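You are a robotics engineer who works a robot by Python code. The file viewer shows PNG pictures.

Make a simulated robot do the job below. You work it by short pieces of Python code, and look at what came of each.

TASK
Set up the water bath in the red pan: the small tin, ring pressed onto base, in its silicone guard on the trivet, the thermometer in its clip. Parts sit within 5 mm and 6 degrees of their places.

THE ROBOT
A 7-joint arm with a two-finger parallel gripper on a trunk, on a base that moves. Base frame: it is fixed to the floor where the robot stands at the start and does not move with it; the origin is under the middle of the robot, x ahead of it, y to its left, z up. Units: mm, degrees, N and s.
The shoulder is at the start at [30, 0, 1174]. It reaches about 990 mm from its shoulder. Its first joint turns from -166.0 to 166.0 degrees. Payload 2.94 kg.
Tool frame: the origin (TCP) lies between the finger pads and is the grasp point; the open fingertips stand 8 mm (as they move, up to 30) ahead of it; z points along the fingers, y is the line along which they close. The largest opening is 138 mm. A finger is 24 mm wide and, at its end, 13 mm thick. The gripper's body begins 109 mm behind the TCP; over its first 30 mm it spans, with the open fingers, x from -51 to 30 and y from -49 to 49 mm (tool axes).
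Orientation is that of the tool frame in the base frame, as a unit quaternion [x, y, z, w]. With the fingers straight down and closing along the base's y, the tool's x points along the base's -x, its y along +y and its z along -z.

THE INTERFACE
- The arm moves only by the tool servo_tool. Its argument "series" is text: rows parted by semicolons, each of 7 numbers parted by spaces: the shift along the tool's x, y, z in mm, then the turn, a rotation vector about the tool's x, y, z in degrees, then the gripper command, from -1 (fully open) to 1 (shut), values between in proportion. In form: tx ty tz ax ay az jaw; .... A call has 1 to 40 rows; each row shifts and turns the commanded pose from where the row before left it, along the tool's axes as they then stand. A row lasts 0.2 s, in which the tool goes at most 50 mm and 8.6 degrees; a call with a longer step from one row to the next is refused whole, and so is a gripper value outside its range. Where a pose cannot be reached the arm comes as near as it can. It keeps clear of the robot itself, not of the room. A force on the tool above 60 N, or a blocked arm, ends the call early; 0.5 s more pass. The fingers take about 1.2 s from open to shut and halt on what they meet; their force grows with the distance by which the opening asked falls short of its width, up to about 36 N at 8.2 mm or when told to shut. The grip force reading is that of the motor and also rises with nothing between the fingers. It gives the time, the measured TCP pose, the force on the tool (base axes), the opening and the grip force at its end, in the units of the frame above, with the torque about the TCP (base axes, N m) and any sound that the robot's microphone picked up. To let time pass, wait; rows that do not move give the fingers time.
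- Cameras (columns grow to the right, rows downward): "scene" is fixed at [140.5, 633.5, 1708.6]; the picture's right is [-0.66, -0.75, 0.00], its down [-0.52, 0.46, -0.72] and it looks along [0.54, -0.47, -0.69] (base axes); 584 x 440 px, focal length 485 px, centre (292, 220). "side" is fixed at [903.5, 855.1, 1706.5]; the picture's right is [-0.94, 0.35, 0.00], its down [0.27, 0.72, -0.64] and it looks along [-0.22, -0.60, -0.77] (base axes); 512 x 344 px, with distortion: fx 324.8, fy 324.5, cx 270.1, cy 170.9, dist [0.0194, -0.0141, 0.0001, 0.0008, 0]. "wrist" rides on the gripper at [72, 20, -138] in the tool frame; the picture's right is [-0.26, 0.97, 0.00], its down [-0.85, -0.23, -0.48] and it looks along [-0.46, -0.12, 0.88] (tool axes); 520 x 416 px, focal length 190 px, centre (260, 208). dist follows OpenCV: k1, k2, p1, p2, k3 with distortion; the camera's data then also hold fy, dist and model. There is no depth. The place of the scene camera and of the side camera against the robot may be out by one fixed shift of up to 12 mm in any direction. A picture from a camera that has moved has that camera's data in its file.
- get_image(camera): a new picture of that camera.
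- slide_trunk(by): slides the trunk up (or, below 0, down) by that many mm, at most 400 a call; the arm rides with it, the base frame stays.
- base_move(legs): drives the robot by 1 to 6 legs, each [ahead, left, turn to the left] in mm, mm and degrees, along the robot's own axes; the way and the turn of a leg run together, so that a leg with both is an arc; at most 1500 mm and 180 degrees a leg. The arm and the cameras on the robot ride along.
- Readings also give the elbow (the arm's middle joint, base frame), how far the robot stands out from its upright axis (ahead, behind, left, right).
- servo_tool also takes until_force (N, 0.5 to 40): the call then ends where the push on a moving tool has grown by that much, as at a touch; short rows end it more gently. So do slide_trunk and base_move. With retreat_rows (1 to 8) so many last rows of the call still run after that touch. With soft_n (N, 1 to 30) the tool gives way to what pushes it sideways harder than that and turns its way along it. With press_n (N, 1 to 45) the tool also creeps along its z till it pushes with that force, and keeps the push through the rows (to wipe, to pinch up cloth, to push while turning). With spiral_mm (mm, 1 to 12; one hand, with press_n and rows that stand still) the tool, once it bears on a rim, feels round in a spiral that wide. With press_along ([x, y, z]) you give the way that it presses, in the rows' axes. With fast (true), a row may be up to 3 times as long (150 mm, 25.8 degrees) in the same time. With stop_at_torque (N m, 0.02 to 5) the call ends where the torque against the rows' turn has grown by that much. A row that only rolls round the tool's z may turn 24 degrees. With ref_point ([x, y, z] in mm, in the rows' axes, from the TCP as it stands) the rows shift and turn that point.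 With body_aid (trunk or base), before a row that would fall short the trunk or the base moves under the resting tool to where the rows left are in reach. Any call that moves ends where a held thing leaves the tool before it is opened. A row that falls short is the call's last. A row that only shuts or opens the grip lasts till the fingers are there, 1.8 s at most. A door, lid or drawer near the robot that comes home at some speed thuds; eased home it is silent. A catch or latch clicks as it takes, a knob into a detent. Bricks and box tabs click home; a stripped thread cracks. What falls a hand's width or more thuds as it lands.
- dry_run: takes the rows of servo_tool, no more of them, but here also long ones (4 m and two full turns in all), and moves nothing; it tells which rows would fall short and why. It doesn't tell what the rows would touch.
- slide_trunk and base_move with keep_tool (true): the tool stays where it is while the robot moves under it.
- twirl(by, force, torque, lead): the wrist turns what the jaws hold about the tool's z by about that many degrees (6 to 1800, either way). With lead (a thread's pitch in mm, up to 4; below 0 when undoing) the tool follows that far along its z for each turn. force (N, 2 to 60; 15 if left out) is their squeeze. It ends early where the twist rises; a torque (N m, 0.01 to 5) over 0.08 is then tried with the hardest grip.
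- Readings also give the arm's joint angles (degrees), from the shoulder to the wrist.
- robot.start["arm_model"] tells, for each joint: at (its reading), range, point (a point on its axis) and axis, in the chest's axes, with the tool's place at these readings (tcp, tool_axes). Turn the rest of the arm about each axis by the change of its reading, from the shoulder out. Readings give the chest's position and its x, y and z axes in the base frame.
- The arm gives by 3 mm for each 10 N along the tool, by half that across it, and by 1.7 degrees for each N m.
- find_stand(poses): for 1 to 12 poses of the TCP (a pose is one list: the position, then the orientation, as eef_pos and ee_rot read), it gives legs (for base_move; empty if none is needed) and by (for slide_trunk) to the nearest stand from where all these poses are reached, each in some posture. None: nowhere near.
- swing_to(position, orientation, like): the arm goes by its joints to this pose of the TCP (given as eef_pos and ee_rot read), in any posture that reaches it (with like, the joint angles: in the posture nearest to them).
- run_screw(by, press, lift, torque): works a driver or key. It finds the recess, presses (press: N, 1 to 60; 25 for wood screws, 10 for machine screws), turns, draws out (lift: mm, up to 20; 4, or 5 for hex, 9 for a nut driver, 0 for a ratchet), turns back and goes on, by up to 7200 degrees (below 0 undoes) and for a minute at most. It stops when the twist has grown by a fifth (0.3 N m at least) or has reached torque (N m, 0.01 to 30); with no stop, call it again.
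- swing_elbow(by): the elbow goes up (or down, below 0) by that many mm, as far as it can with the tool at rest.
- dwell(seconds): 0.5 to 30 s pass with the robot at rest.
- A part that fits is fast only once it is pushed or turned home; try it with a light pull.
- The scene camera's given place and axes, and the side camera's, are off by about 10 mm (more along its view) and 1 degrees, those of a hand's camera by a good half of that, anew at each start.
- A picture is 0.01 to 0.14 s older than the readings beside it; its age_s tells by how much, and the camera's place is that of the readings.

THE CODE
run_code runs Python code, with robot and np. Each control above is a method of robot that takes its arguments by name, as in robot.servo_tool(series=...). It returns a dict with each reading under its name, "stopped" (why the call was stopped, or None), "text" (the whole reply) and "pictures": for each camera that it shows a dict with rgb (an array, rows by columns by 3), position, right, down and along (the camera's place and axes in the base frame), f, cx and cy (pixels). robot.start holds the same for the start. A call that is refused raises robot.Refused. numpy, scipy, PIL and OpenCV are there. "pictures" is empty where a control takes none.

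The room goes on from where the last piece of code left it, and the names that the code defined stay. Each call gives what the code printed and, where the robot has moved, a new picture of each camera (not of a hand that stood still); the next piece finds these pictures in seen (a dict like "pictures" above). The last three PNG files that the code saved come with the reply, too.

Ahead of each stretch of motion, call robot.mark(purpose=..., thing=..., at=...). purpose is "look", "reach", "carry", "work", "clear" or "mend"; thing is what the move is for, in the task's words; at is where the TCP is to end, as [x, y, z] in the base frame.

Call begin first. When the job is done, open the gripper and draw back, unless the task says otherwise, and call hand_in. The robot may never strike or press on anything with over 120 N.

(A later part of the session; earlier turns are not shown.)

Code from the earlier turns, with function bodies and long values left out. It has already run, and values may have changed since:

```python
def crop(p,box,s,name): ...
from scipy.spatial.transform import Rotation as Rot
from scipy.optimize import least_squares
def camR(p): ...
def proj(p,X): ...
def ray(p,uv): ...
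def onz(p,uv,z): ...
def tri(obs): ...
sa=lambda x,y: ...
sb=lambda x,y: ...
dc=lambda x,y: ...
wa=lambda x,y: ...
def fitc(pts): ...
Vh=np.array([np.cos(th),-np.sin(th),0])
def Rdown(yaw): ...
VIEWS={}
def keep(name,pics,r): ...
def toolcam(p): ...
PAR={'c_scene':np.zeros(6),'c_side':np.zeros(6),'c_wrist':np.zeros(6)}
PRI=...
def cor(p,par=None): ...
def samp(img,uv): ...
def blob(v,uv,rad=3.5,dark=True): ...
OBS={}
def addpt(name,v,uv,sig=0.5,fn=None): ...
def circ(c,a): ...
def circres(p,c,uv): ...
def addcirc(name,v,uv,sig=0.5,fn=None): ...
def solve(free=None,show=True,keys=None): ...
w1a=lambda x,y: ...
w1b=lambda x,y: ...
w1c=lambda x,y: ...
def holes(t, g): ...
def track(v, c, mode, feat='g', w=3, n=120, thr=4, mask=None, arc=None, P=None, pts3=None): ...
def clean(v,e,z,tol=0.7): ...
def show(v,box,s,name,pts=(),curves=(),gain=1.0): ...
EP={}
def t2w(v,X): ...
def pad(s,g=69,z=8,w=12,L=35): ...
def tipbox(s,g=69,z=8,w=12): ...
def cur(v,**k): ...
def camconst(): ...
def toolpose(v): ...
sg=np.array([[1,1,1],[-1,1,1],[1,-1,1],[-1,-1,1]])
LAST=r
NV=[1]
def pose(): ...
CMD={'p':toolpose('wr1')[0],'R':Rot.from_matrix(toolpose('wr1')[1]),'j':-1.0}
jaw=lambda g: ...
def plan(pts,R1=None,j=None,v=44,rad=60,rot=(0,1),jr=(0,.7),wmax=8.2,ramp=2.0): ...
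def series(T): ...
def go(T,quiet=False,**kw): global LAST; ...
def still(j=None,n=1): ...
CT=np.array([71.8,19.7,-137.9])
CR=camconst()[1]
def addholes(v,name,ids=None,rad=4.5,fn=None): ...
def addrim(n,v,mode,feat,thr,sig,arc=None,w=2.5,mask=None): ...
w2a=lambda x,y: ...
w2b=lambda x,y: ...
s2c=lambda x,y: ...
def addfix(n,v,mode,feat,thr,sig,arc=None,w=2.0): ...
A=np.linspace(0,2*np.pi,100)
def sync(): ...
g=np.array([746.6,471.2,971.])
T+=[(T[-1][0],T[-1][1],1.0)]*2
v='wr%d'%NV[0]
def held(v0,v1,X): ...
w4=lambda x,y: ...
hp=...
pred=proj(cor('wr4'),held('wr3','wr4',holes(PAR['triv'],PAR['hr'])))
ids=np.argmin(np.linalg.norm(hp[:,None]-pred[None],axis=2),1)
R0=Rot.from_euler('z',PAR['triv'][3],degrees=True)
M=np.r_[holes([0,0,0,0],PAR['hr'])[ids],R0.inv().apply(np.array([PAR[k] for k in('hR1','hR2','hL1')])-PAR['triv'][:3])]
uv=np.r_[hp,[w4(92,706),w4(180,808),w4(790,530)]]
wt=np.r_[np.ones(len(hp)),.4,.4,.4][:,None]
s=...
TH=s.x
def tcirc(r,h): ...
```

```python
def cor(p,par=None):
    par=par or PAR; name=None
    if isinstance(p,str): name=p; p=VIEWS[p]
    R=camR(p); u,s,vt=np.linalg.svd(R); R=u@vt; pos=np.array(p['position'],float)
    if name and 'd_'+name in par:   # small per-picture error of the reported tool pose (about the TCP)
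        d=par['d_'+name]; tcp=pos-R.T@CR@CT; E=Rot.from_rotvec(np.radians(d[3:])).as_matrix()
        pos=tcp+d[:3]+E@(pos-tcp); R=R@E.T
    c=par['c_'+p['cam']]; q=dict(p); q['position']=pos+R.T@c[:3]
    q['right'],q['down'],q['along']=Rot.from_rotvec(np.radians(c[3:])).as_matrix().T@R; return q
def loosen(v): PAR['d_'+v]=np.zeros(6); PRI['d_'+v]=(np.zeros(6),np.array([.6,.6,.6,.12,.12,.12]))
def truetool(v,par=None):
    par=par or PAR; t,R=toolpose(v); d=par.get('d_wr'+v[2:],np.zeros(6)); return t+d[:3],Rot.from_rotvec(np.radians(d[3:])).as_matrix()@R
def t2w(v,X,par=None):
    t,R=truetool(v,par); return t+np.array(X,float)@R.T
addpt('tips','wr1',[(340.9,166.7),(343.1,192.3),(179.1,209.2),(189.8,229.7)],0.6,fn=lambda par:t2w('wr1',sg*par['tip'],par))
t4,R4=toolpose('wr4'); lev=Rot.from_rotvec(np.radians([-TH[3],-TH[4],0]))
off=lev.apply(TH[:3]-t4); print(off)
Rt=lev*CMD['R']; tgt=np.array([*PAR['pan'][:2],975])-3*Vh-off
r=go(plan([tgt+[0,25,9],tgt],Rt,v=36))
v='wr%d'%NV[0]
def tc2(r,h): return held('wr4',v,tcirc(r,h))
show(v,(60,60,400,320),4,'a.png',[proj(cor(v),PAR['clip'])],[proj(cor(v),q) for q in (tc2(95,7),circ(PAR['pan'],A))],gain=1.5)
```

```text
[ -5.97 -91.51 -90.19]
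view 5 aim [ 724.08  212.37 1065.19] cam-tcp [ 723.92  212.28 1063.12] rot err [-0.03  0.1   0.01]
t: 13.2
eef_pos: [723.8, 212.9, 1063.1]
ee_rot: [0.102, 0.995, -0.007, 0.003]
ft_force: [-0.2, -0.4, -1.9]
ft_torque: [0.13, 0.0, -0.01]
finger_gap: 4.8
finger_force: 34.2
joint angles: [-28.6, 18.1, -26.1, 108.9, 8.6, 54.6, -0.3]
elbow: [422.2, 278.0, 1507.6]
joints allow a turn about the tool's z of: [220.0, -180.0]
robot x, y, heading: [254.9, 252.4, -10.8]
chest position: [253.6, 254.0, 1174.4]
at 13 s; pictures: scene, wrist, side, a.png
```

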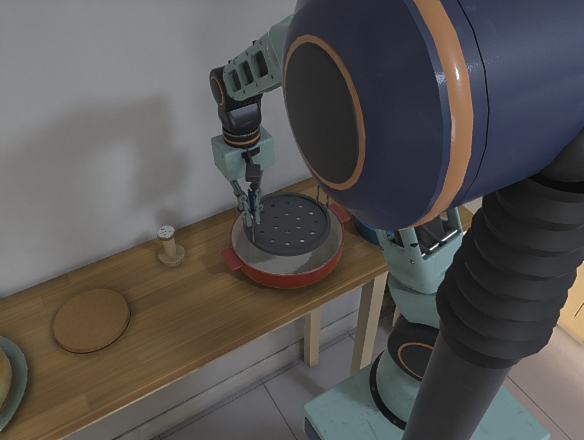

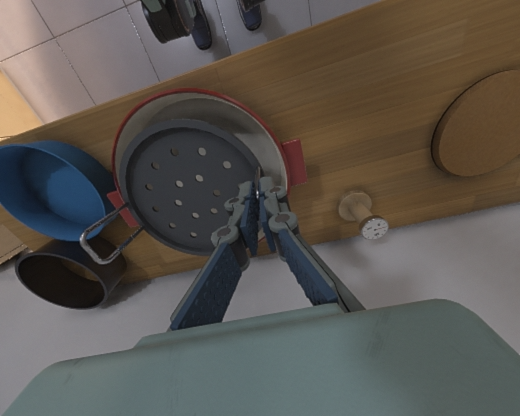

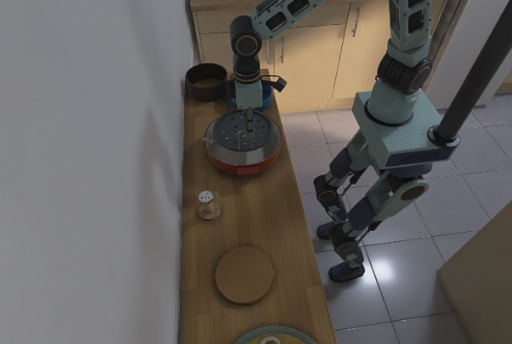

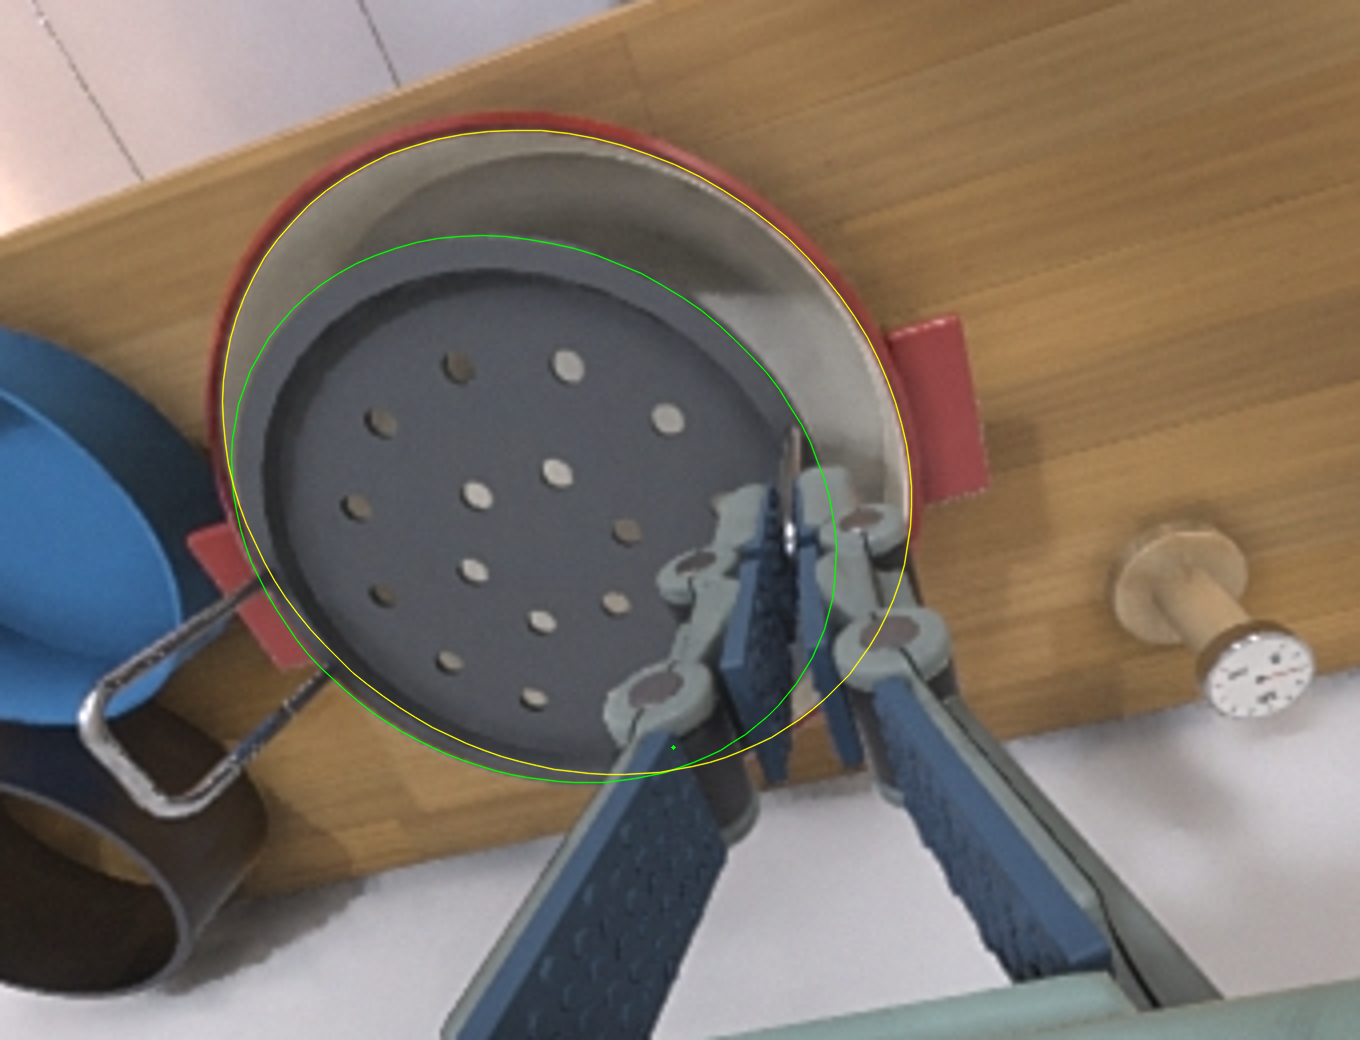

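```python
for v in ('wr0','wr1','wr2','wr3','wr4','wr5'): loosen(v)
addrim('pan','wr5','in','G',12,.3,arc=[(60,250)]); addrim('guard','wr5','ridge','G',3,.7)
addpt('ph1','wr5',w4(186,539),.8); addpt('ph2','wr5',w4(283,668),.8); addpt('ph3','wr5',w4(958,313),.8); addpt('dial','wr5',w4(1260,672),.5)
addpt('clip','wr4',w4(210,901),.6)
addfix('base','wr3','valley','g',3,.5,arc=[(150,235)],w=3); addfix('base','wr4','valley','g',3,.5,arc=[(160,235)],w=3); addfix('base','wr5','valley','g',3,.5,arc=[(170,300)],w=3)
import time; t_=time.time(); solve(); print(time.time()-t_)
```

```text
pan wr5 63 [721.21 119.32 941.62 123.19]
guard wr5 67 [ 622.69 -119.51  926.92   83.84]
base wr3 25 [849.13 538.13 879.8   74.74]
base wr4 25 [847.79 536.64 879.8   74.16]
base wr5 44 [849.19 535.95 879.8   74.77]
c_scene [  3.98 -11.    12.89  -0.09   0.67   1.34] +- [2.55 2.21 1.32 0.12 0.14 0.06]
c_side [ 2.24 -1.68  6.87 -1.11  0.19 -0.4 ] +- [3.69 2.97 2.27 0.16 0.21 0.14]
c_wrist [ 0.63  3.35  3.13  0.54 -0.09  0.49] +- [0.38 0.47 1.12 0.09 0.08 0.08]
triv [737.76 380.01 886.27 -11.49] +- [0.64 0.51 1.28 0.12]
hr [28.01 62.1 ] +- [0.13 0.14]
pan [720.34 120.62 941.6  122.9 ] +- [0.65 0.53 1.19 0.18]
guard [ 621.35 -120.4   925.38   84.42] +- [0.82 0.9  1.35 0.25]
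ring [ 756.72 -240.8   949.36   80.7 ] +- [1.23 1.36 1.6  0.42]
clip [823.92  99.95 948.73] +- [1.19 1.68 1.69]
ph1 [659.14 -19.05 935.71] +- [1.07 1.48 2.05]
ph2 [720.27 -32.19 934.99] +- [1.28 1.64 2.18]
ph3 [719.52 273.97 933.29] +- [1.13 0.89 2.63]
tc [ 481.48 -299.96  873.94] +- [1.44 3.12 3.23]
hR1 [700.2  294.24 961.89] +- [1.32 1.13 2.27]
hR2 [736.39 286.14 962.49] +- [1.41 1.14 2.35]
hL1 [737.9  473.34 962.33] +- [0.96 0.81 1.68]
hL2 [773.46 465.83 961.75] +- [1.07 0.84 1.73]
bL1 [735.21 468.12 895.68] +- [2.76 4.51 5.23]
bL2 [770.2  457.3  900.53] +- [3.27 4.58 5.38]
bR1 [702.26 294.6  893.56] +- [1.46 1.26 2.76]
bR2 [739.67 288.27 895.23] +- [1.51 1.25 2.65]
tip [11.27 69.05  7.98] +- [0.25 0.38 0.6 ]
dial [888.01 324.54 959.12] +- [1.47 0.8  1.76]
base [849.27 538.38 879.79  75.06] +- [0.83 0.62 1.5  0.38]
crust [849.26 538.36 887.86  73.49] +- [0.83 0.62 1.52 0.36]
d_wr0 [ 0.18 -0.05  0.1  -0.06  0.04 -0.04] +- [0.53 0.54 0.55 0.1  0.09 0.09]
d_wr1 [-0.27 -0.71 -0.68 -0.09 -0.05 -0.01] +- [0.46 0.48 0.44 0.08 0.09 0.06]
d_wr2 [-0.86  0.49  0.62 -0.08 -0.03  0.01] +- [0.47 0.45 0.43 0.08 0.1  0.07]
d_wr3 [ 0.69 -0.79  0.1   0.21  0.37  0.09] +- [0.47 0.52 0.45 0.09 0.15 0.07]
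d_wr4 [ 0.29  0.49 -0.17  0.15 -0.16 -0.02] +- [0.46 0.5  0.52 0.09 0.11 0.07]
d_wr5 [-0.21  0.6  -0.18 -0.03 -0.03 -0.1 ] +- [0.39 0.39 0.38 0.08 0.11 0.07]
{'holes/wr1': 0.2, 'holes/sc0': 0.4, 'holes/si0': 0.2, 'pan/wr0': 0.3, 'pan/sc0': 0.2, 'pan/wr1': 0.1, 'pan/si0': 0.2, 'guard/wr0': 0.2, 'guard/sc0': 0.2, 'guard/wr1': 0.2, 'guard/si0': 0.2, 'ring/wr0': 0.2, 'ring/sc0': 0.2, 'ring/wr1': 0.3, 'ring/si0': 0.2, 'clip/wr1': 0.1, 'clip/sc0': 0.8, 'clip/si0': 0.8, 'ph1/wr1': 0.3, 'ph1/wr0': 0.4, 'ph1/sc0': 0.7, 'ph1/si0': 0.7, 'ph2/wr1': 0.3, 'ph2/wr0': 0.2, 'ph2/sc0': 0.4, 'ph2/si0': 0.3, 'ph3/wr1': 0.1, 'ph3/sc0': 0.7, 'ph3/si0': 0.8, 'tc/wr1': 0.7, 'tc/wr0': 0.9, 'tc/sc0': 0.3, 'tc/si0': 0.6, 'hR1/wr1': 0.7, 'hR1/sc0': 0.7, 'hR1/si0': 0.2, 'hR2/wr1': 0.4, 'hR2/sc0': 0.7, 'hR2/si0': 0.6, 'hL1/wr1': 0.2, 'hL1/sc0': 0.6, 'hL1/si0': 0.3, 'hL2/wr1': 0.6, 'hL2/sc0': 0.6, 'hL2/si0': 0.4, 'bL1/wr1': 0.1, 'bL1/wr0': 0.1, 'bL2/wr1': 0.1, 'bL2/wr0': 0.2, 'bR1/wr1': 0.8, 'bR1/sc0': 0.8, 'bR1/si0': 0.5, 'bR2/wr1': 0.4, 'bR2/sc0': 0.6, 'bR2/si0': 0.5, 'tips/wr1': 0.4, 'tips/sc0': 0.3, 'holes/wr2': 0.6, 'pan/wr2': 0.3, 'hL1/wr2': 0.4, 'hL2/wr2': 0.3, 'clip/wr2': 0.8, 'dial/sc0': 0.4, 'dial/si0': 1.4, 'base/wr2': 0.3, 'base/wr1': 0.1, 'base/sc0': 0.2, 'base/si0': 0.3, 'crust/wr2': 0.6, 'crust/si0': 0.2, 'crust/sc0': 0.3, 'conc/b': 0.1, 'pan/wr4': 0.3, 'pan/wr3': 0.7, 'pan/wr5': 0.2, 'guard/wr5': 0.3, 'ph1/wr5': 0.3, 'ph2/wr5': 0.4, 'ph3/wr5': 0.3, 'dial/wr5': 1.1, 'clip/wr4': 0.5, 'base/wr3': 0.1, 'base/wr4': 0.2, 'base/wr5': 0.1}
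4.90816593170166
at 13 s; pictures: none, as the robot has not moved
```

```python
p=CMD['p'].copy()
r=go(plan([[p[0],p[1],1012],[p[0]+2.4,p[1]-.8,997]],v=16,rad=10))
p=CMD['p'].copy()
r=go(plan([[p[0],p[1],972]],v=3.5,ramp=0),until_force=3)
v='wr%d'%NV[0]
show(v,(60,60,400,320),4,'a.png',[proj(cor(v),PAR['clip'])],[proj(cor(v),q) for q in (tc2(95,7),circ(PAR['pan'],A))],gain=1.5)
```

```text
view 6 aim [726.48 211.57 997.  ] cam-tcp [724.07 210.99 996.16] rot err [ 0.05  0.1  -0.06]
t: 14.9
eef_pos: [723.6, 210.4, 996.3]
ee_rot: [0.102, 0.995, -0.007, 0.004]
ft_force: [0.2, 0.3, -1.3]
ft_torque: [0.13, -0.04, 0.0]
finger_gap: 4.8
finger_force: 34.3
joint angles: [-25.9, 24.5, -23.5, 112.7, 12.4, 44.8, -3.5]
elbow: [460.8, 280.7, 1486.9]
joints allow a turn about the tool's z of: [220.0, -230.0]
robot x, y, heading: [254.9, 252.4, -10.8]
chest position: [253.6, 253.9, 1174.4]
view 7 aim [726.48 211.57 972.  ] cam-tcp [727.08 211.01 980.59] rot err [-0.45  0.43 -0.05]
t: 16.9
eef_pos: [726.4, 211.1, 980.7]
ee_rot: [0.102, 0.995, -0.011, 0.001]
ft_force: [-0.4, 0.1, -0.9]
ft_torque: [0.05, 0.04, -0.02]
finger_gap: 4.8
finger_force: 34.3
joint angles: [-25.6, 26.6, -23.0, 112.6, 12.8, 43.2, -3.6]
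elbow: [470.1, 280.9, 1480.9]
joints allow a turn about the tool's z of: [220.0, -230.0]
robot x, y, heading: [254.9, 252.3, -10.8]
chest position: [253.6, 253.9, 1174.3]
stopped in row 7: the force on the tool changed by as much as was asked; the commanded pose now lies on the row's line, as far along as the tool got
at 17 s; pictures: scene, wrist, side, a.png
```

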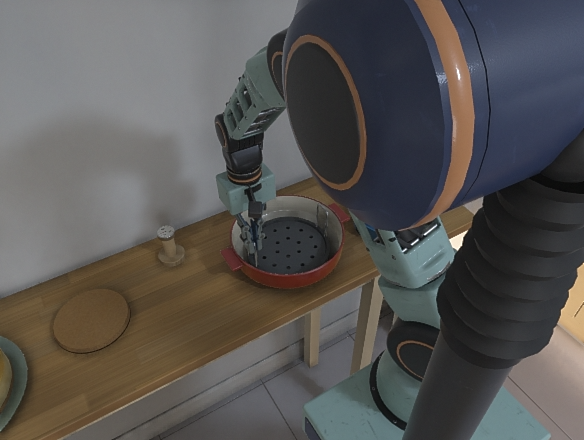

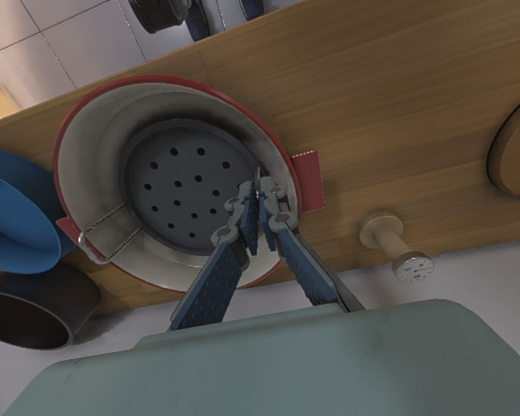

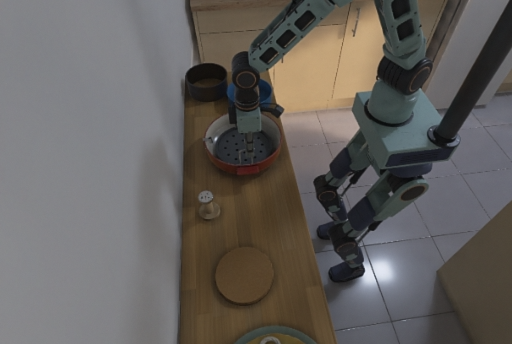

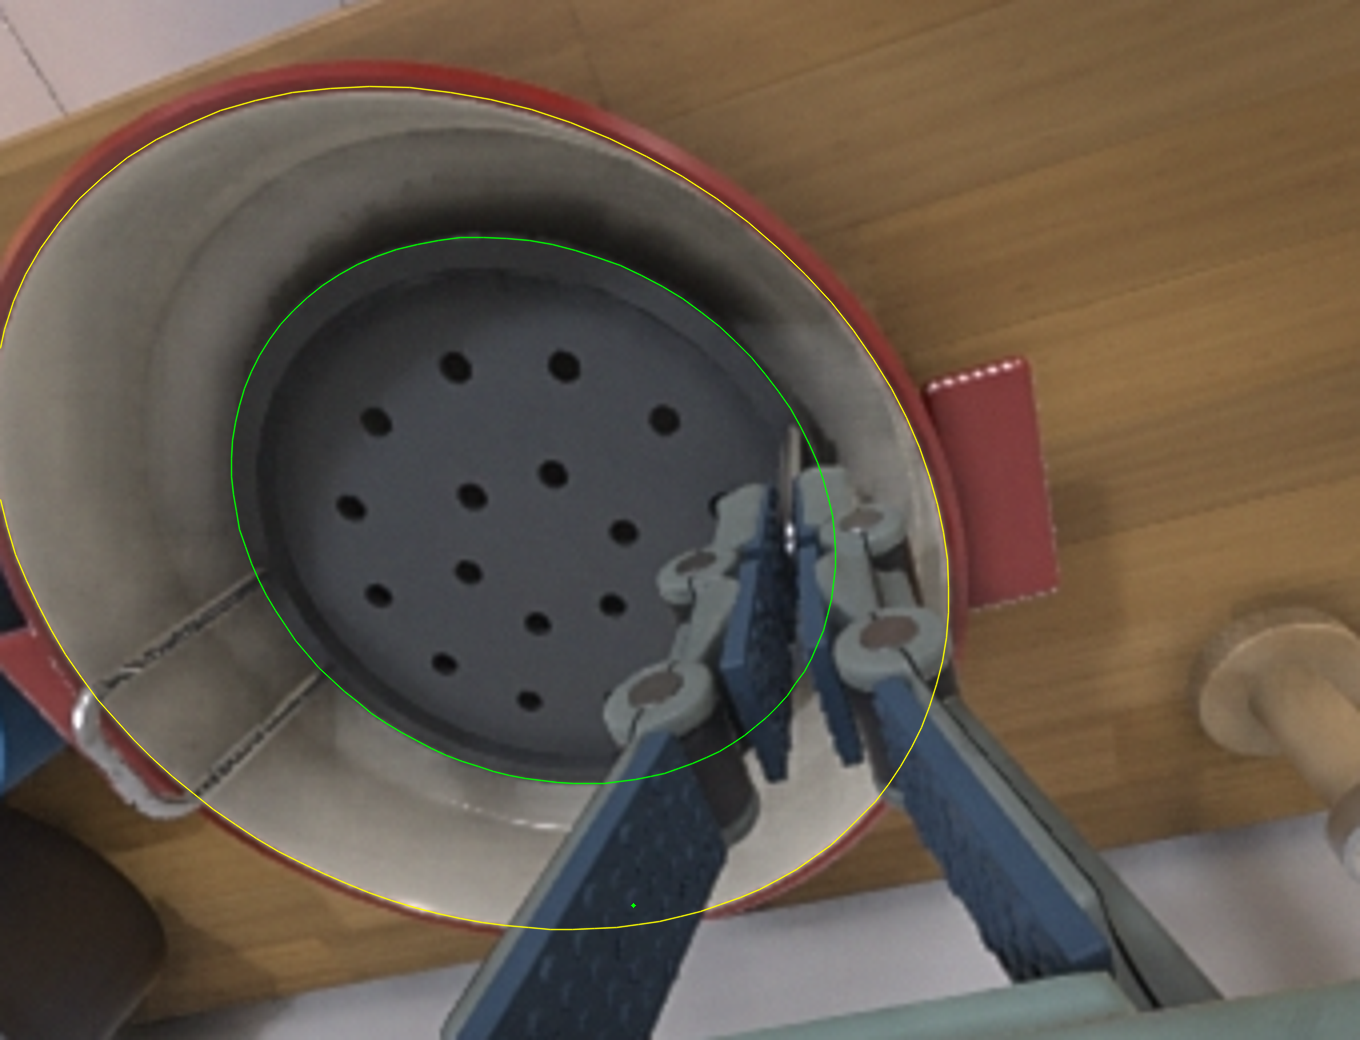

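```python
loosen('wr7'); addrim('pan','wr7','in','G',12,.3)
PAR['triv2']=np.array([720.5,119.5,890.5,-11.8])
for v,rad in (('wr7',5.5),('sc7',3),('si7',2.2)):
    try: addholes(v,'triv2',rad=rad)
    except Exception as e: print(v,e)
for k in [k for k in OBS if k[0]=='holes' and k[1][2:]=='7']:
    try: OBS[k](PAR,cor)
    except Exception as e: del OBS[k]; print('drop',k)
solve(free=['triv2','d_wr7'],keys=[k for k in OBS if k[1][2:]=='7'])
print(PAR['pan'])
```

```text
pan wr7 97 [721.11 120.13 941.6  123.17]
wr7 holes [0, 1, 2, 3, 4, 5, 10, 11, 14, 15, 16, 17]
sc7 holes [0, 1, 2, 3, 4, 5, 6, 9, 10, 11, 14, 15, 16, 17]
si7 holes [5, 6, 7, 9, 11, 16, 17]
triv2 [720.07 118.67 891.64 -11.81] +- [0.17 0.24 0.35 0.14]
d_wr7 [-0.63  0.09 -0.25  0.02 -0.05 -0.04] +- [0.24 0.15 0.26 0.08 0.09 0.11]
{'pan/wr7': 0.2, 'holes/wr7': 0.3, 'holes/sc7': 0.6, 'holes/si7': 0.4}
[720.34 120.62 941.6  122.9 ]
at 17 s; pictures: none, as the robot has not moved
```

```python
def go(T,**kw):
    global LAST
    p0=CMD['p'].copy(); LAST=r=robot.servo_tool(series=series(T),**kw); NV[0]+=1; pics=dict(r['pictures'])
    for c in ('wrist','scene','side'):
        if c not in pics: pics[c]=robot.get_image(camera=c)['pictures'][c]
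    keep(str(NV[0]),pics,r); tp,R=toolpose('wr%d'%NV[0])
    print('view',NV[0],'aim',T[-1][0],'cam-tcp',tp,'rot err',np.degrees((Rot.from_matrix(R)*T[-1][1].inv()).as_rotvec()))
    print(' | '.join(l for l in r['text'].split('\n') if not l.startswith(('stands','chest','trunk tr','robot x','elbow','joints allow'))))
    if r['stopped']:
        Q=[p0]+[t[0] for t in T]; best=None
        for a,b,t in zip(Q,Q[1:],T):
            f=np.clip((tp-a)@(b-a)/((b-a)@(b-a)+1e-9),0,1); q=a+f*(b-a); d=np.linalg.norm(q-tp)
            if best is None or d<best[0]: best=(d,q,t)
        CMD.update(p=best[1],R=best[2][1],j=best[2][2])
    else: CMD.update(p=T[-1][0],R=T[-1][1],j=T[-1][2])
    return r
def chain(*fs):
    sv=dict(CMD); T=[]
    for f in fs:
        T+=f(); CMD.update(p=T[-1][0],R=T[-1][1],j=T[-1][2])
    CMD.update(sv); return T
CMD.update(p=np.array([726.48,211.57,980.6]),R=Rt)
YAW=-11.6; Vh=np.array([np.cos(np.radians(YAW)),np.sin(np.radians(YAW)),0]); Uh=np.array([-Vh[1],Vh[0],0])
robot.mark(purpose='clear',thing='trivet',at=[726,213,1022])
p=CMD['p']+[0,1.6,-0.5]
r=go(chain(lambda:[(p,CMD['R'],1.0)],lambda:still(jaw(22)),lambda:plan([p+[0,0,42]],v=22,ramp=.5)))
gp=np.array([*PAR['guard'][:2],0])-PAR['guard'][3]*Vh
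robot.mark(purpose='reach',thing='silicone guard',at=[float(gp[0]),float(gp[1]),933])
r=go(plan([[690,150,1045],gp+[0,0,1035],gp+[0,0,980]],Rdown(YAW-90),jaw(30),v=40,rad=45,rot=(0,.95)))
v='wr%d'%NV[0]
show(v,(0,0,520,416),2.6,'a.png',[proj(cor(v),PAR['clip'])],[proj(cor(v),circ(PAR[k],A)) for k in ('pan','guard','ring')],gain=1.5)
```

```text
view 8 aim [ 726.48  213.17 1022.1 ] cam-tcp [ 726.15  211.01 1019.2 ] rot err [-0.08  0.13  0.05]
t: 18.9 | eef_pos: [726.1, 212.4, 1018.9] | ee_rot: [0.101, 0.995, -0.007, 0.003] | ft_force: [0.1, -0.6, 0.7] | ft_torque: [0.01, 0.02, 0.0] | finger_gap: 22.0 | finger_force: 0.1 | joint angles: [-26.5, 22.2, -23.9, 111.3, 10.7, 48.2, -1.9]
view 9 aim [ 538.66 -103.43  980.  ] cam-tcp [ 539.09 -103.15  978.48] rot err [-0.05  0.2   0.09]
t: 22.1 | eef_pos: [537.1, -103.6, 979.0] | ee_rot: [0.775, 0.631, 0.0, 0.0] | ft_force: [0.6, 0.5, 0.4] | ft_torque: [-0.01, 0.02, 0.01] | finger_gap: 28.0 | finger_force: 0.1 | joint angles: [6.7, 31.4, -45.1, 114.4, 30.3, 46.5, 21.7]
at 22 s; pictures: scene, wrist, side, a.png
```

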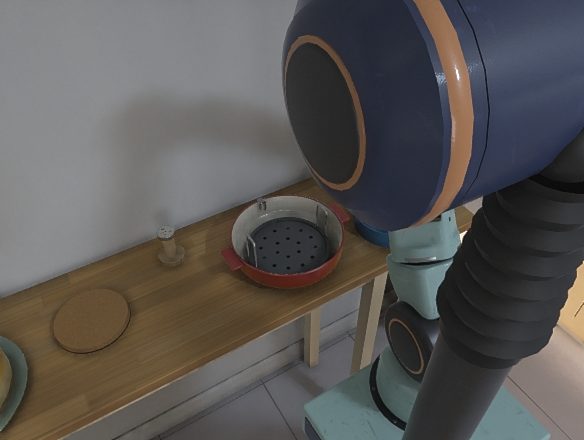

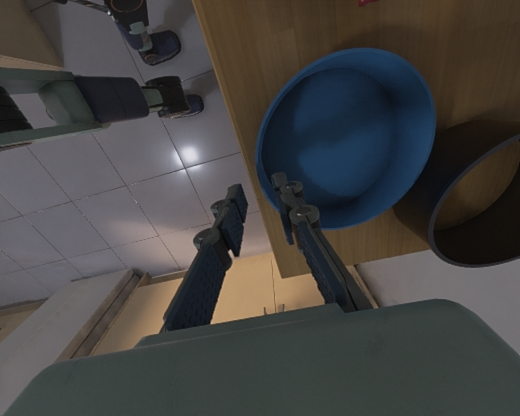

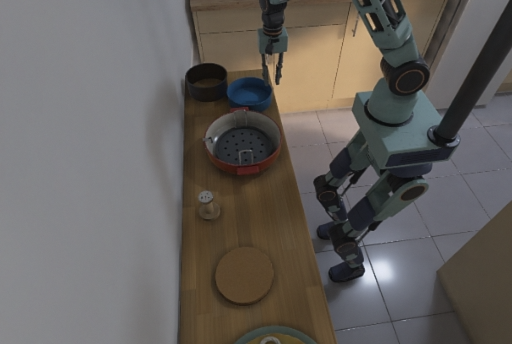

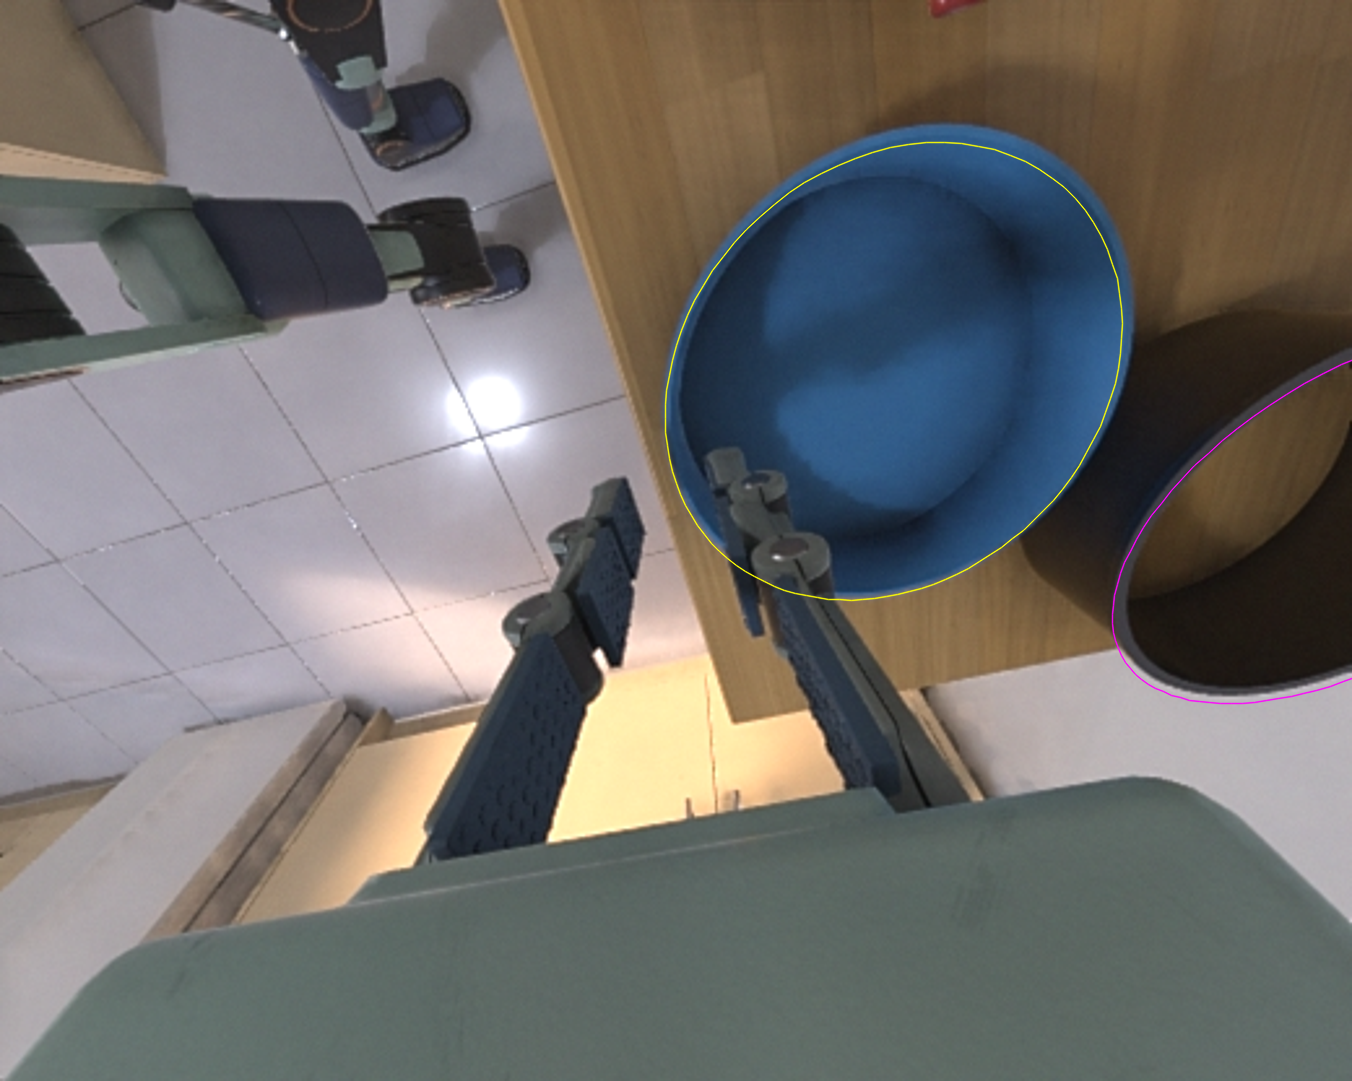

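```python
loosen('wr9'); loosen('wr8')
def trackfit(v,c,mode,feat,thr,w=5,arc=None,mask=None,tol=.7):
    c=np.array(c,float)
    for ww in (w,2,1.2):
        e=track(v,c,mode,feat,w=ww,thr=thr,arc=arc,mask=mask); e,c=clean(v,e,c[2],tol)
    print(v,len(e),c); return e,c
PAR['gw']=np.array([1.3]); PRI['gw']=(np.array([1.3]),np.array([.5]))
gout=lambda par:par['guard']+[0,0,0,par['gw'][0]]
e9,c=trackfit('wr9',PAR['guard']+[2,3,0,1],'in','br',15); addcirc('gout','wr9',e9,.4,fn=gout)
for v,arc in (('wr0',[(-80,50)]),('wr1',[(200,320)]),('sc0',[(-130,20)]),('si0',[(180,330)]),('wr5',[(190,320)])):
    e=track(v,gout(PAR),'in','br',w=2,thr=12,arc=arc); e,c=clean(v,e,PAR['guard'][2]); addcirc('gout',v,e,.4,fn=gout); print(v,len(e),c)
er,c=trackfit('wr9',PAR['ring']+[2,3,0,-1],'ridge','g',4,w=4); addcirc('ring','wr9',er,.6)
addpt('tc','wr9',(281.9,277.7),.8)
addrim('pan','wr8','in','G',12,.3)
PAR['triv3']=PAR['triv2'].copy(); addholes('wr8','triv3',rad=5); addholes('sc9','triv3',rad=3); addrim('pan','sc9','in','G',12,.3); addrim('pan','si9','in','G',12,.3)
solve()
show('wr9',(230,20,520,290),4.5,'a.png',[e9,er],[proj(cor('wr9'),circ(q,A)) for q in (gout(PAR),PAR['ring'],[*PAR['guard'][:2],878,82])],gain=1.8)
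show('sc0',(330,125,440,255),9,'b.png',[],[proj(cor('sc0'),circ(q,A)) for q in (gout(PAR),PAR['ring'],[*PAR['guard'][:2],875,85],[*PAR['ring'][:2],875,78])],gain=1.8)
```

```text
wr9 107 [ 623.5  -118.5   925.38   86.11]
wr0 44 [ 621.92 -120.53  925.38   86.11]
wr1 40 [ 622.09 -119.64  925.38   86.28]
sc0 50 [ 622.42 -120.92  925.38   85.54]
si0 50 [ 622.05 -118.24  925.38   85.27]
wr5 22 [ 620.66 -115.96  925.38   89.65]
wr9 54 [ 757.94 -237.47  949.36   81.07]
pan wr8 92 [721.37 119.51 941.6  123.08]
wr8 holes [1, 2, 3, 4, 5, 9, 10, 11, 14, 15, 16, 17]
sc9 holes [0, 1, 2, 3, 4, 5, 6, 7, 8, 9, 10, 11, 14, 15, 16, 17]
pan sc9 96 [719.13 121.67 941.6  123.51]
pan si9 85 [720.94 121.61 941.6  122.99]
c_scene [  4.26 -16.12  14.46  -0.37   0.63   1.3 ] +- [2.11 1.83 1.24 0.1  0.11 0.06]
c_side [-2.06 -0.84  6.59 -1.08  0.39 -0.49] +- [2.88 2.26 1.97 0.12 0.16 0.12]
c_wrist [ 0.63  3.3   4.46  0.52 -0.07  0.55] +- [0.32 0.44 1.05 0.07 0.07 0.07]
triv [738.66 379.81 885.56 -11.5 ] +- [0.57 0.44 1.21 0.11]
hr [28.01 62.04] +- [0.09 0.11]
pan [721.19 120.35 940.49 122.91] +- [0.47 0.44 1.13 0.16]
guard [ 622.5  -119.93  924.64   84.27] +- [0.53 0.62 1.21 0.22]
ring [ 757.13 -240.15  947.78   81.11] +- [0.96 1.16 1.4  0.34]
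clip [824.74  99.75 947.73] +- [1.08 1.66 1.65]
ph1 [659.93 -19.09 934.9 ] +- [0.94 1.43 2.01]
ph2 [721.   -32.24 934.14] +- [1.17 1.6  2.14]
ph3 [720.38 273.7  932.66] +- [1.08 0.85 2.62]
tc [ 482.31 -299.26  873.51] +- [1.12 2.61 2.75]
hR1 [701.09 293.88 961.39] +- [1.27 1.08 2.23]
hR2 [737.28 285.82 961.86] +- [1.37 1.1  2.32]
hL1 [738.83 473.02 961.71] +- [0.93 0.77 1.62]
hL2 [774.4  465.53 961.06] +- [1.05 0.81 1.68]
bL1 [736.06 467.62 895.34] +- [2.74 4.47 5.14]
bL2 [771.03 456.8  900.16] +- [3.25 4.54 5.29]
bR1 [703.08 294.35 892.95] +- [1.42 1.23 2.74]
bR2 [740.51 288.05 894.51] +- [1.48 1.22 2.63]
tip [11.18 68.62  7.96] +- [0.26 0.38 0.6 ]
dial [889.06 324.36 958.17] +- [1.42 0.78 1.72]
base [850.28 538.18 879.11  75.14] +- [0.8  0.58 1.42 0.37]
crust [850.27 538.17 887.    73.45] +- [0.8  0.58 1.46 0.35]
d_wr0 [ 0.37 -0.04 -0.25 -0.03  0.06 -0.03] +- [0.53 0.51 0.54 0.09 0.09 0.08]
d_wr1 [-0.15 -0.89 -0.58 -0.07 -0.02  0.01] +- [0.43 0.45 0.35 0.07 0.09 0.06]
d_wr2 [-0.63  0.37  0.83 -0.08 -0.03  0.05] +- [0.44 0.4  0.41 0.07 0.09 0.06]
d_wr3 [ 1.05 -0.74  0.26  0.19  0.4   0.11] +- [0.48 0.49 0.44 0.08 0.14 0.07]
d_wr4 [ 0.5   0.5  -0.07  0.12 -0.16 -0.  ] +- [0.47 0.48 0.51 0.08 0.11 0.06]
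d_wr5 [-0.05  0.64  0.09 -0.07 -0.04 -0.06] +- [0.35 0.32 0.32 0.07 0.1  0.06]
d_wr7 [-0.41  0.08 -0.17 -0.   -0.03 -0.02] +- [0.34 0.3  0.35 0.09 0.09 0.11]
triv2 [720.83 118.6  890.84 -11.82] +- [0.49 0.51 1.24 0.16]
d_wr9 [-0.61 -0.85 -0.26 -0.   -0.02 -0.09] +- [0.58 0.56 0.48 0.1  0.11 0.11]
d_wr8 [-0.7   0.73 -0.07  0.02 -0.01 -0.04] +- [0.37 0.33 0.36 0.09 0.1  0.11]
gw [1.5] +- [0.28]
triv3 [720.59 118.98 890.34 -11.48] +- [0.51 0.52 1.27 0.16]
{'holes/wr1': 0.3, 'holes/sc0': 0.4, 'holes/si0': 0.3, 'pan/wr0': 0.3, 'pan/sc0': 0.2, 'pan/wr1': 0.2, 'pan/si0': 0.2, 'guard/wr0': 0.2, 'guard/sc0': 0.2, 'guard/wr1': 0.3, 'guard/si0': 0.3, 'ring/wr0': 0.3, 'ring/sc0': 0.2, 'ring/wr1': 0.3, 'ring/si0': 0.2, 'clip/wr1': 0.1, 'clip/sc0': 0.7, 'clip/si0': 0.8, 'ph1/wr1': 0.3, 'ph1/wr0': 0.5, 'ph1/sc0': 0.8, 'ph1/si0': 0.7, 'ph2/wr1': 0.3, 'ph2/wr0': 0.1, 'ph2/sc0': 0.3, 'ph2/si0': 0.3, 'ph3/wr1': 0.1, 'ph3/sc0': 0.7, 'ph3/si0': 0.8, 'tc/wr1': 0.7, 'tc/wr0': 1.0, 'tc/sc0': 0.3, 'tc/si0': 0.4, 'hR1/wr1': 0.6, 'hR1/sc0': 0.7, 'hR1/si0': 0.2, 'hR2/wr1': 0.4, 'hR2/sc0': 0.6, 'hR2/si0': 0.6, 'hL1/wr1': 0.2, 'hL1/sc0': 0.5, 'hL1/si0': 0.3, 'hL2/wr1': 0.6, 'hL2/sc0': 0.5, 'hL2/si0': 0.5, 'bL1/wr1': 0.1, 'bL1/wr0': 0.1, 'bL2/wr1': 0.1, 'bL2/wr0': 0.2, 'bR1/wr1': 0.8, 'bR1/sc0': 0.9, 'bR1/si0': 0.5, 'bR2/wr1': 0.5, 'bR2/sc0': 0.6, 'bR2/si0': 0.5, 'tips/wr1': 0.5, 'tips/sc0': 1.0, 'holes/wr2': 0.6, 'pan/wr2': 0.3, 'hL1/wr2': 0.3, 'hL2/wr2': 0.4, 'clip/wr2': 0.8, 'dial/sc0': 0.4, 'dial/si0': 1.4, 'base/wr2': 0.3, 'base/wr1': 0.1, 'base/sc0': 0.2, 'base/si0': 0.3, 'crust/wr2': 0.6, 'crust/si0': 0.2, 'crust/sc0': 0.3, 'conc/b': 0.1, 'pan/wr4': 0.2, 'pan/wr3': 0.7, 'pan/wr5': 0.3, 'guard/wr5': 0.2, 'ph1/wr5': 0.3, 'ph2/wr5': 0.4, 'ph3/wr5': 0.3, 'dial/wr5': 1.0, 'clip/wr4': 0.4, 'base/wr3':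 0.1, 'base/wr4': 0.2, 'base/wr5': 0.1, 'pan/wr7': 0.2, 'holes/wr7': 0.3, 'holes/sc7': 0.6, 'holes/si7': 0.4, 'gout/wr9': 0.2, 'gout/wr0': 0.2, 'gout/wr1': 0.2, 'gout/sc0': 0.2, 'gout/si0': 0.3, 'gout/wr5': 0.3, 'ring/wr9': 0.2, 'tc/wr9': 0.1, 'pan/wr8': 0.2, 'holes/wr8': 0.3, 'holes/sc9': 0.6, 'pan/sc9': 0.7, 'pan/si9': 0.5}
at 22 s; pictures: a.png, b.png
```

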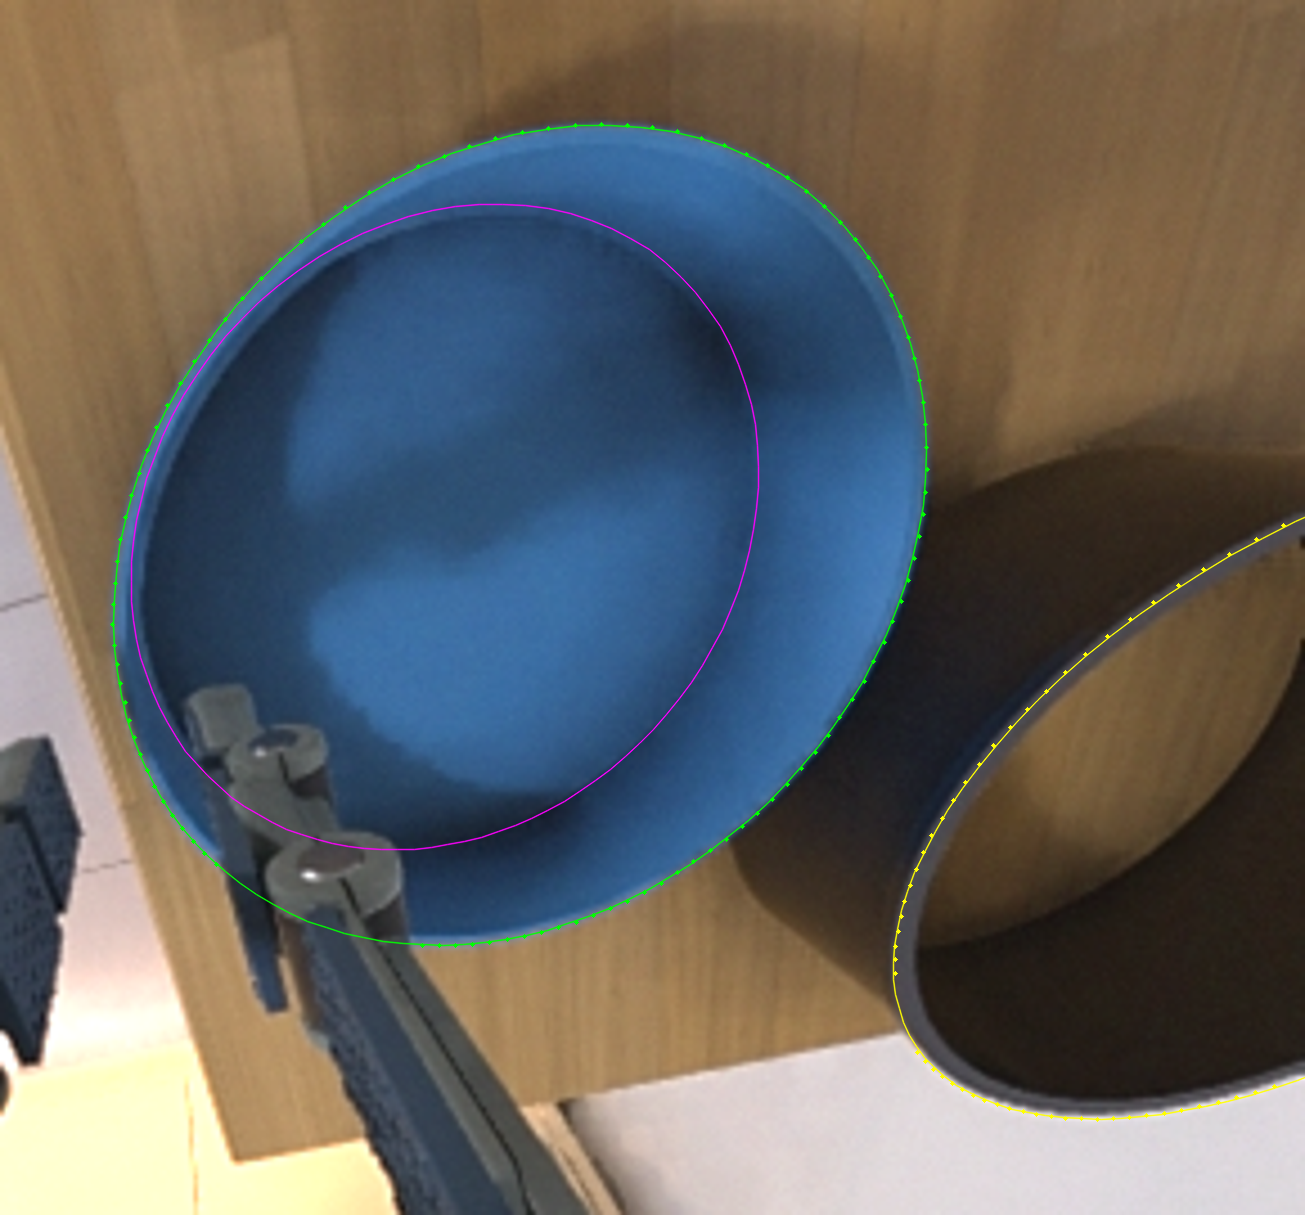

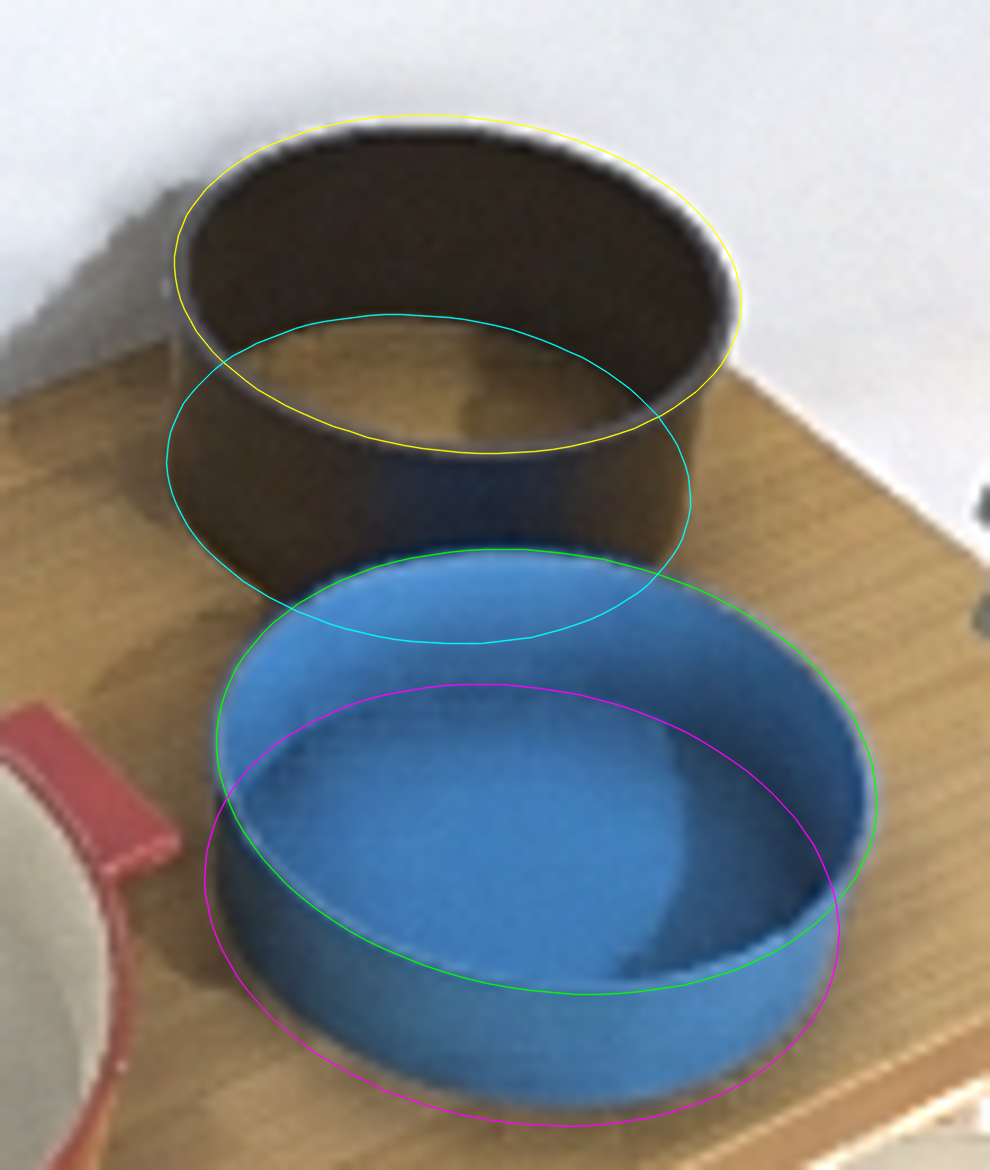

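```python
for k in [k for k in OBS if k[0]=='ring']: del OBS[k]
PAR['ring']=np.array([757.5,-239.5,947.5,76.3])
ER={}
for v,arc in (('wr0',[(-120,60)]),('sc0',[(-140,30)]),('si0',[(180,340)]),('wr9',[(230,330)]),('wr5',[(190,360)])):
    e=track(v,PAR['ring'],'out','g',w=1.5,thr=4,arc=arc); ER[v]=e
for v in ('wr0','wr1','wr5','sc0'):
    c=cor(v); a=np.degrees(np.arctan2(*(c['position'][:2]-PAR['guard'][:2])[::-1]))
    e=track(v,np.array([*PAR['guard'][:2],875,82]),'in','br',w=3,thr=6,arc=[(a-70,a+70)]); X=onz(c,e,875); rr=np.hypot(*(X[:,:2]-PAR['guard'][:2]).T); print(v,np.median(rr),rr[::5])
show('wr5',(0,130,150,320),6,'a.png',[ER['wr5']],[proj(cor('wr5'),circ(q,A)) for q in (gout(PAR),PAR['ring'],[*PAR['guard'][:2],875,82],[*PAR['ring'][:2],874,76.5])],gain=2)
show('wr9',(380,100,520,290),6,'b.png',[ER['wr9']],[proj(cor('wr9'),circ(q,A)) for q in (gout(PAR),PAR['ring'],[*PAR['ring'][:2],874,76.5])],gain=2.4)
```

```text
wr0 81.46451509440298 [81.74 82.   82.   81.46 81.18 80.91 80.65 81.47 82.   81.22]
wr1 81.0490940925222 [82.   81.76 80.79 80.77 80.28 81.04 81.77 82.44 83.01]
wr5 79.8314467878719 [83.78 86.   79.51 78.59 79.05 79.6  80.72 82.  ]
sc0 79.0658689042239 [81.25 80.4  79.4  78.3  78.17 78.16 78.6  79.1  79.87 81.27]
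at 22 s; pictures: a.png, b.png
```

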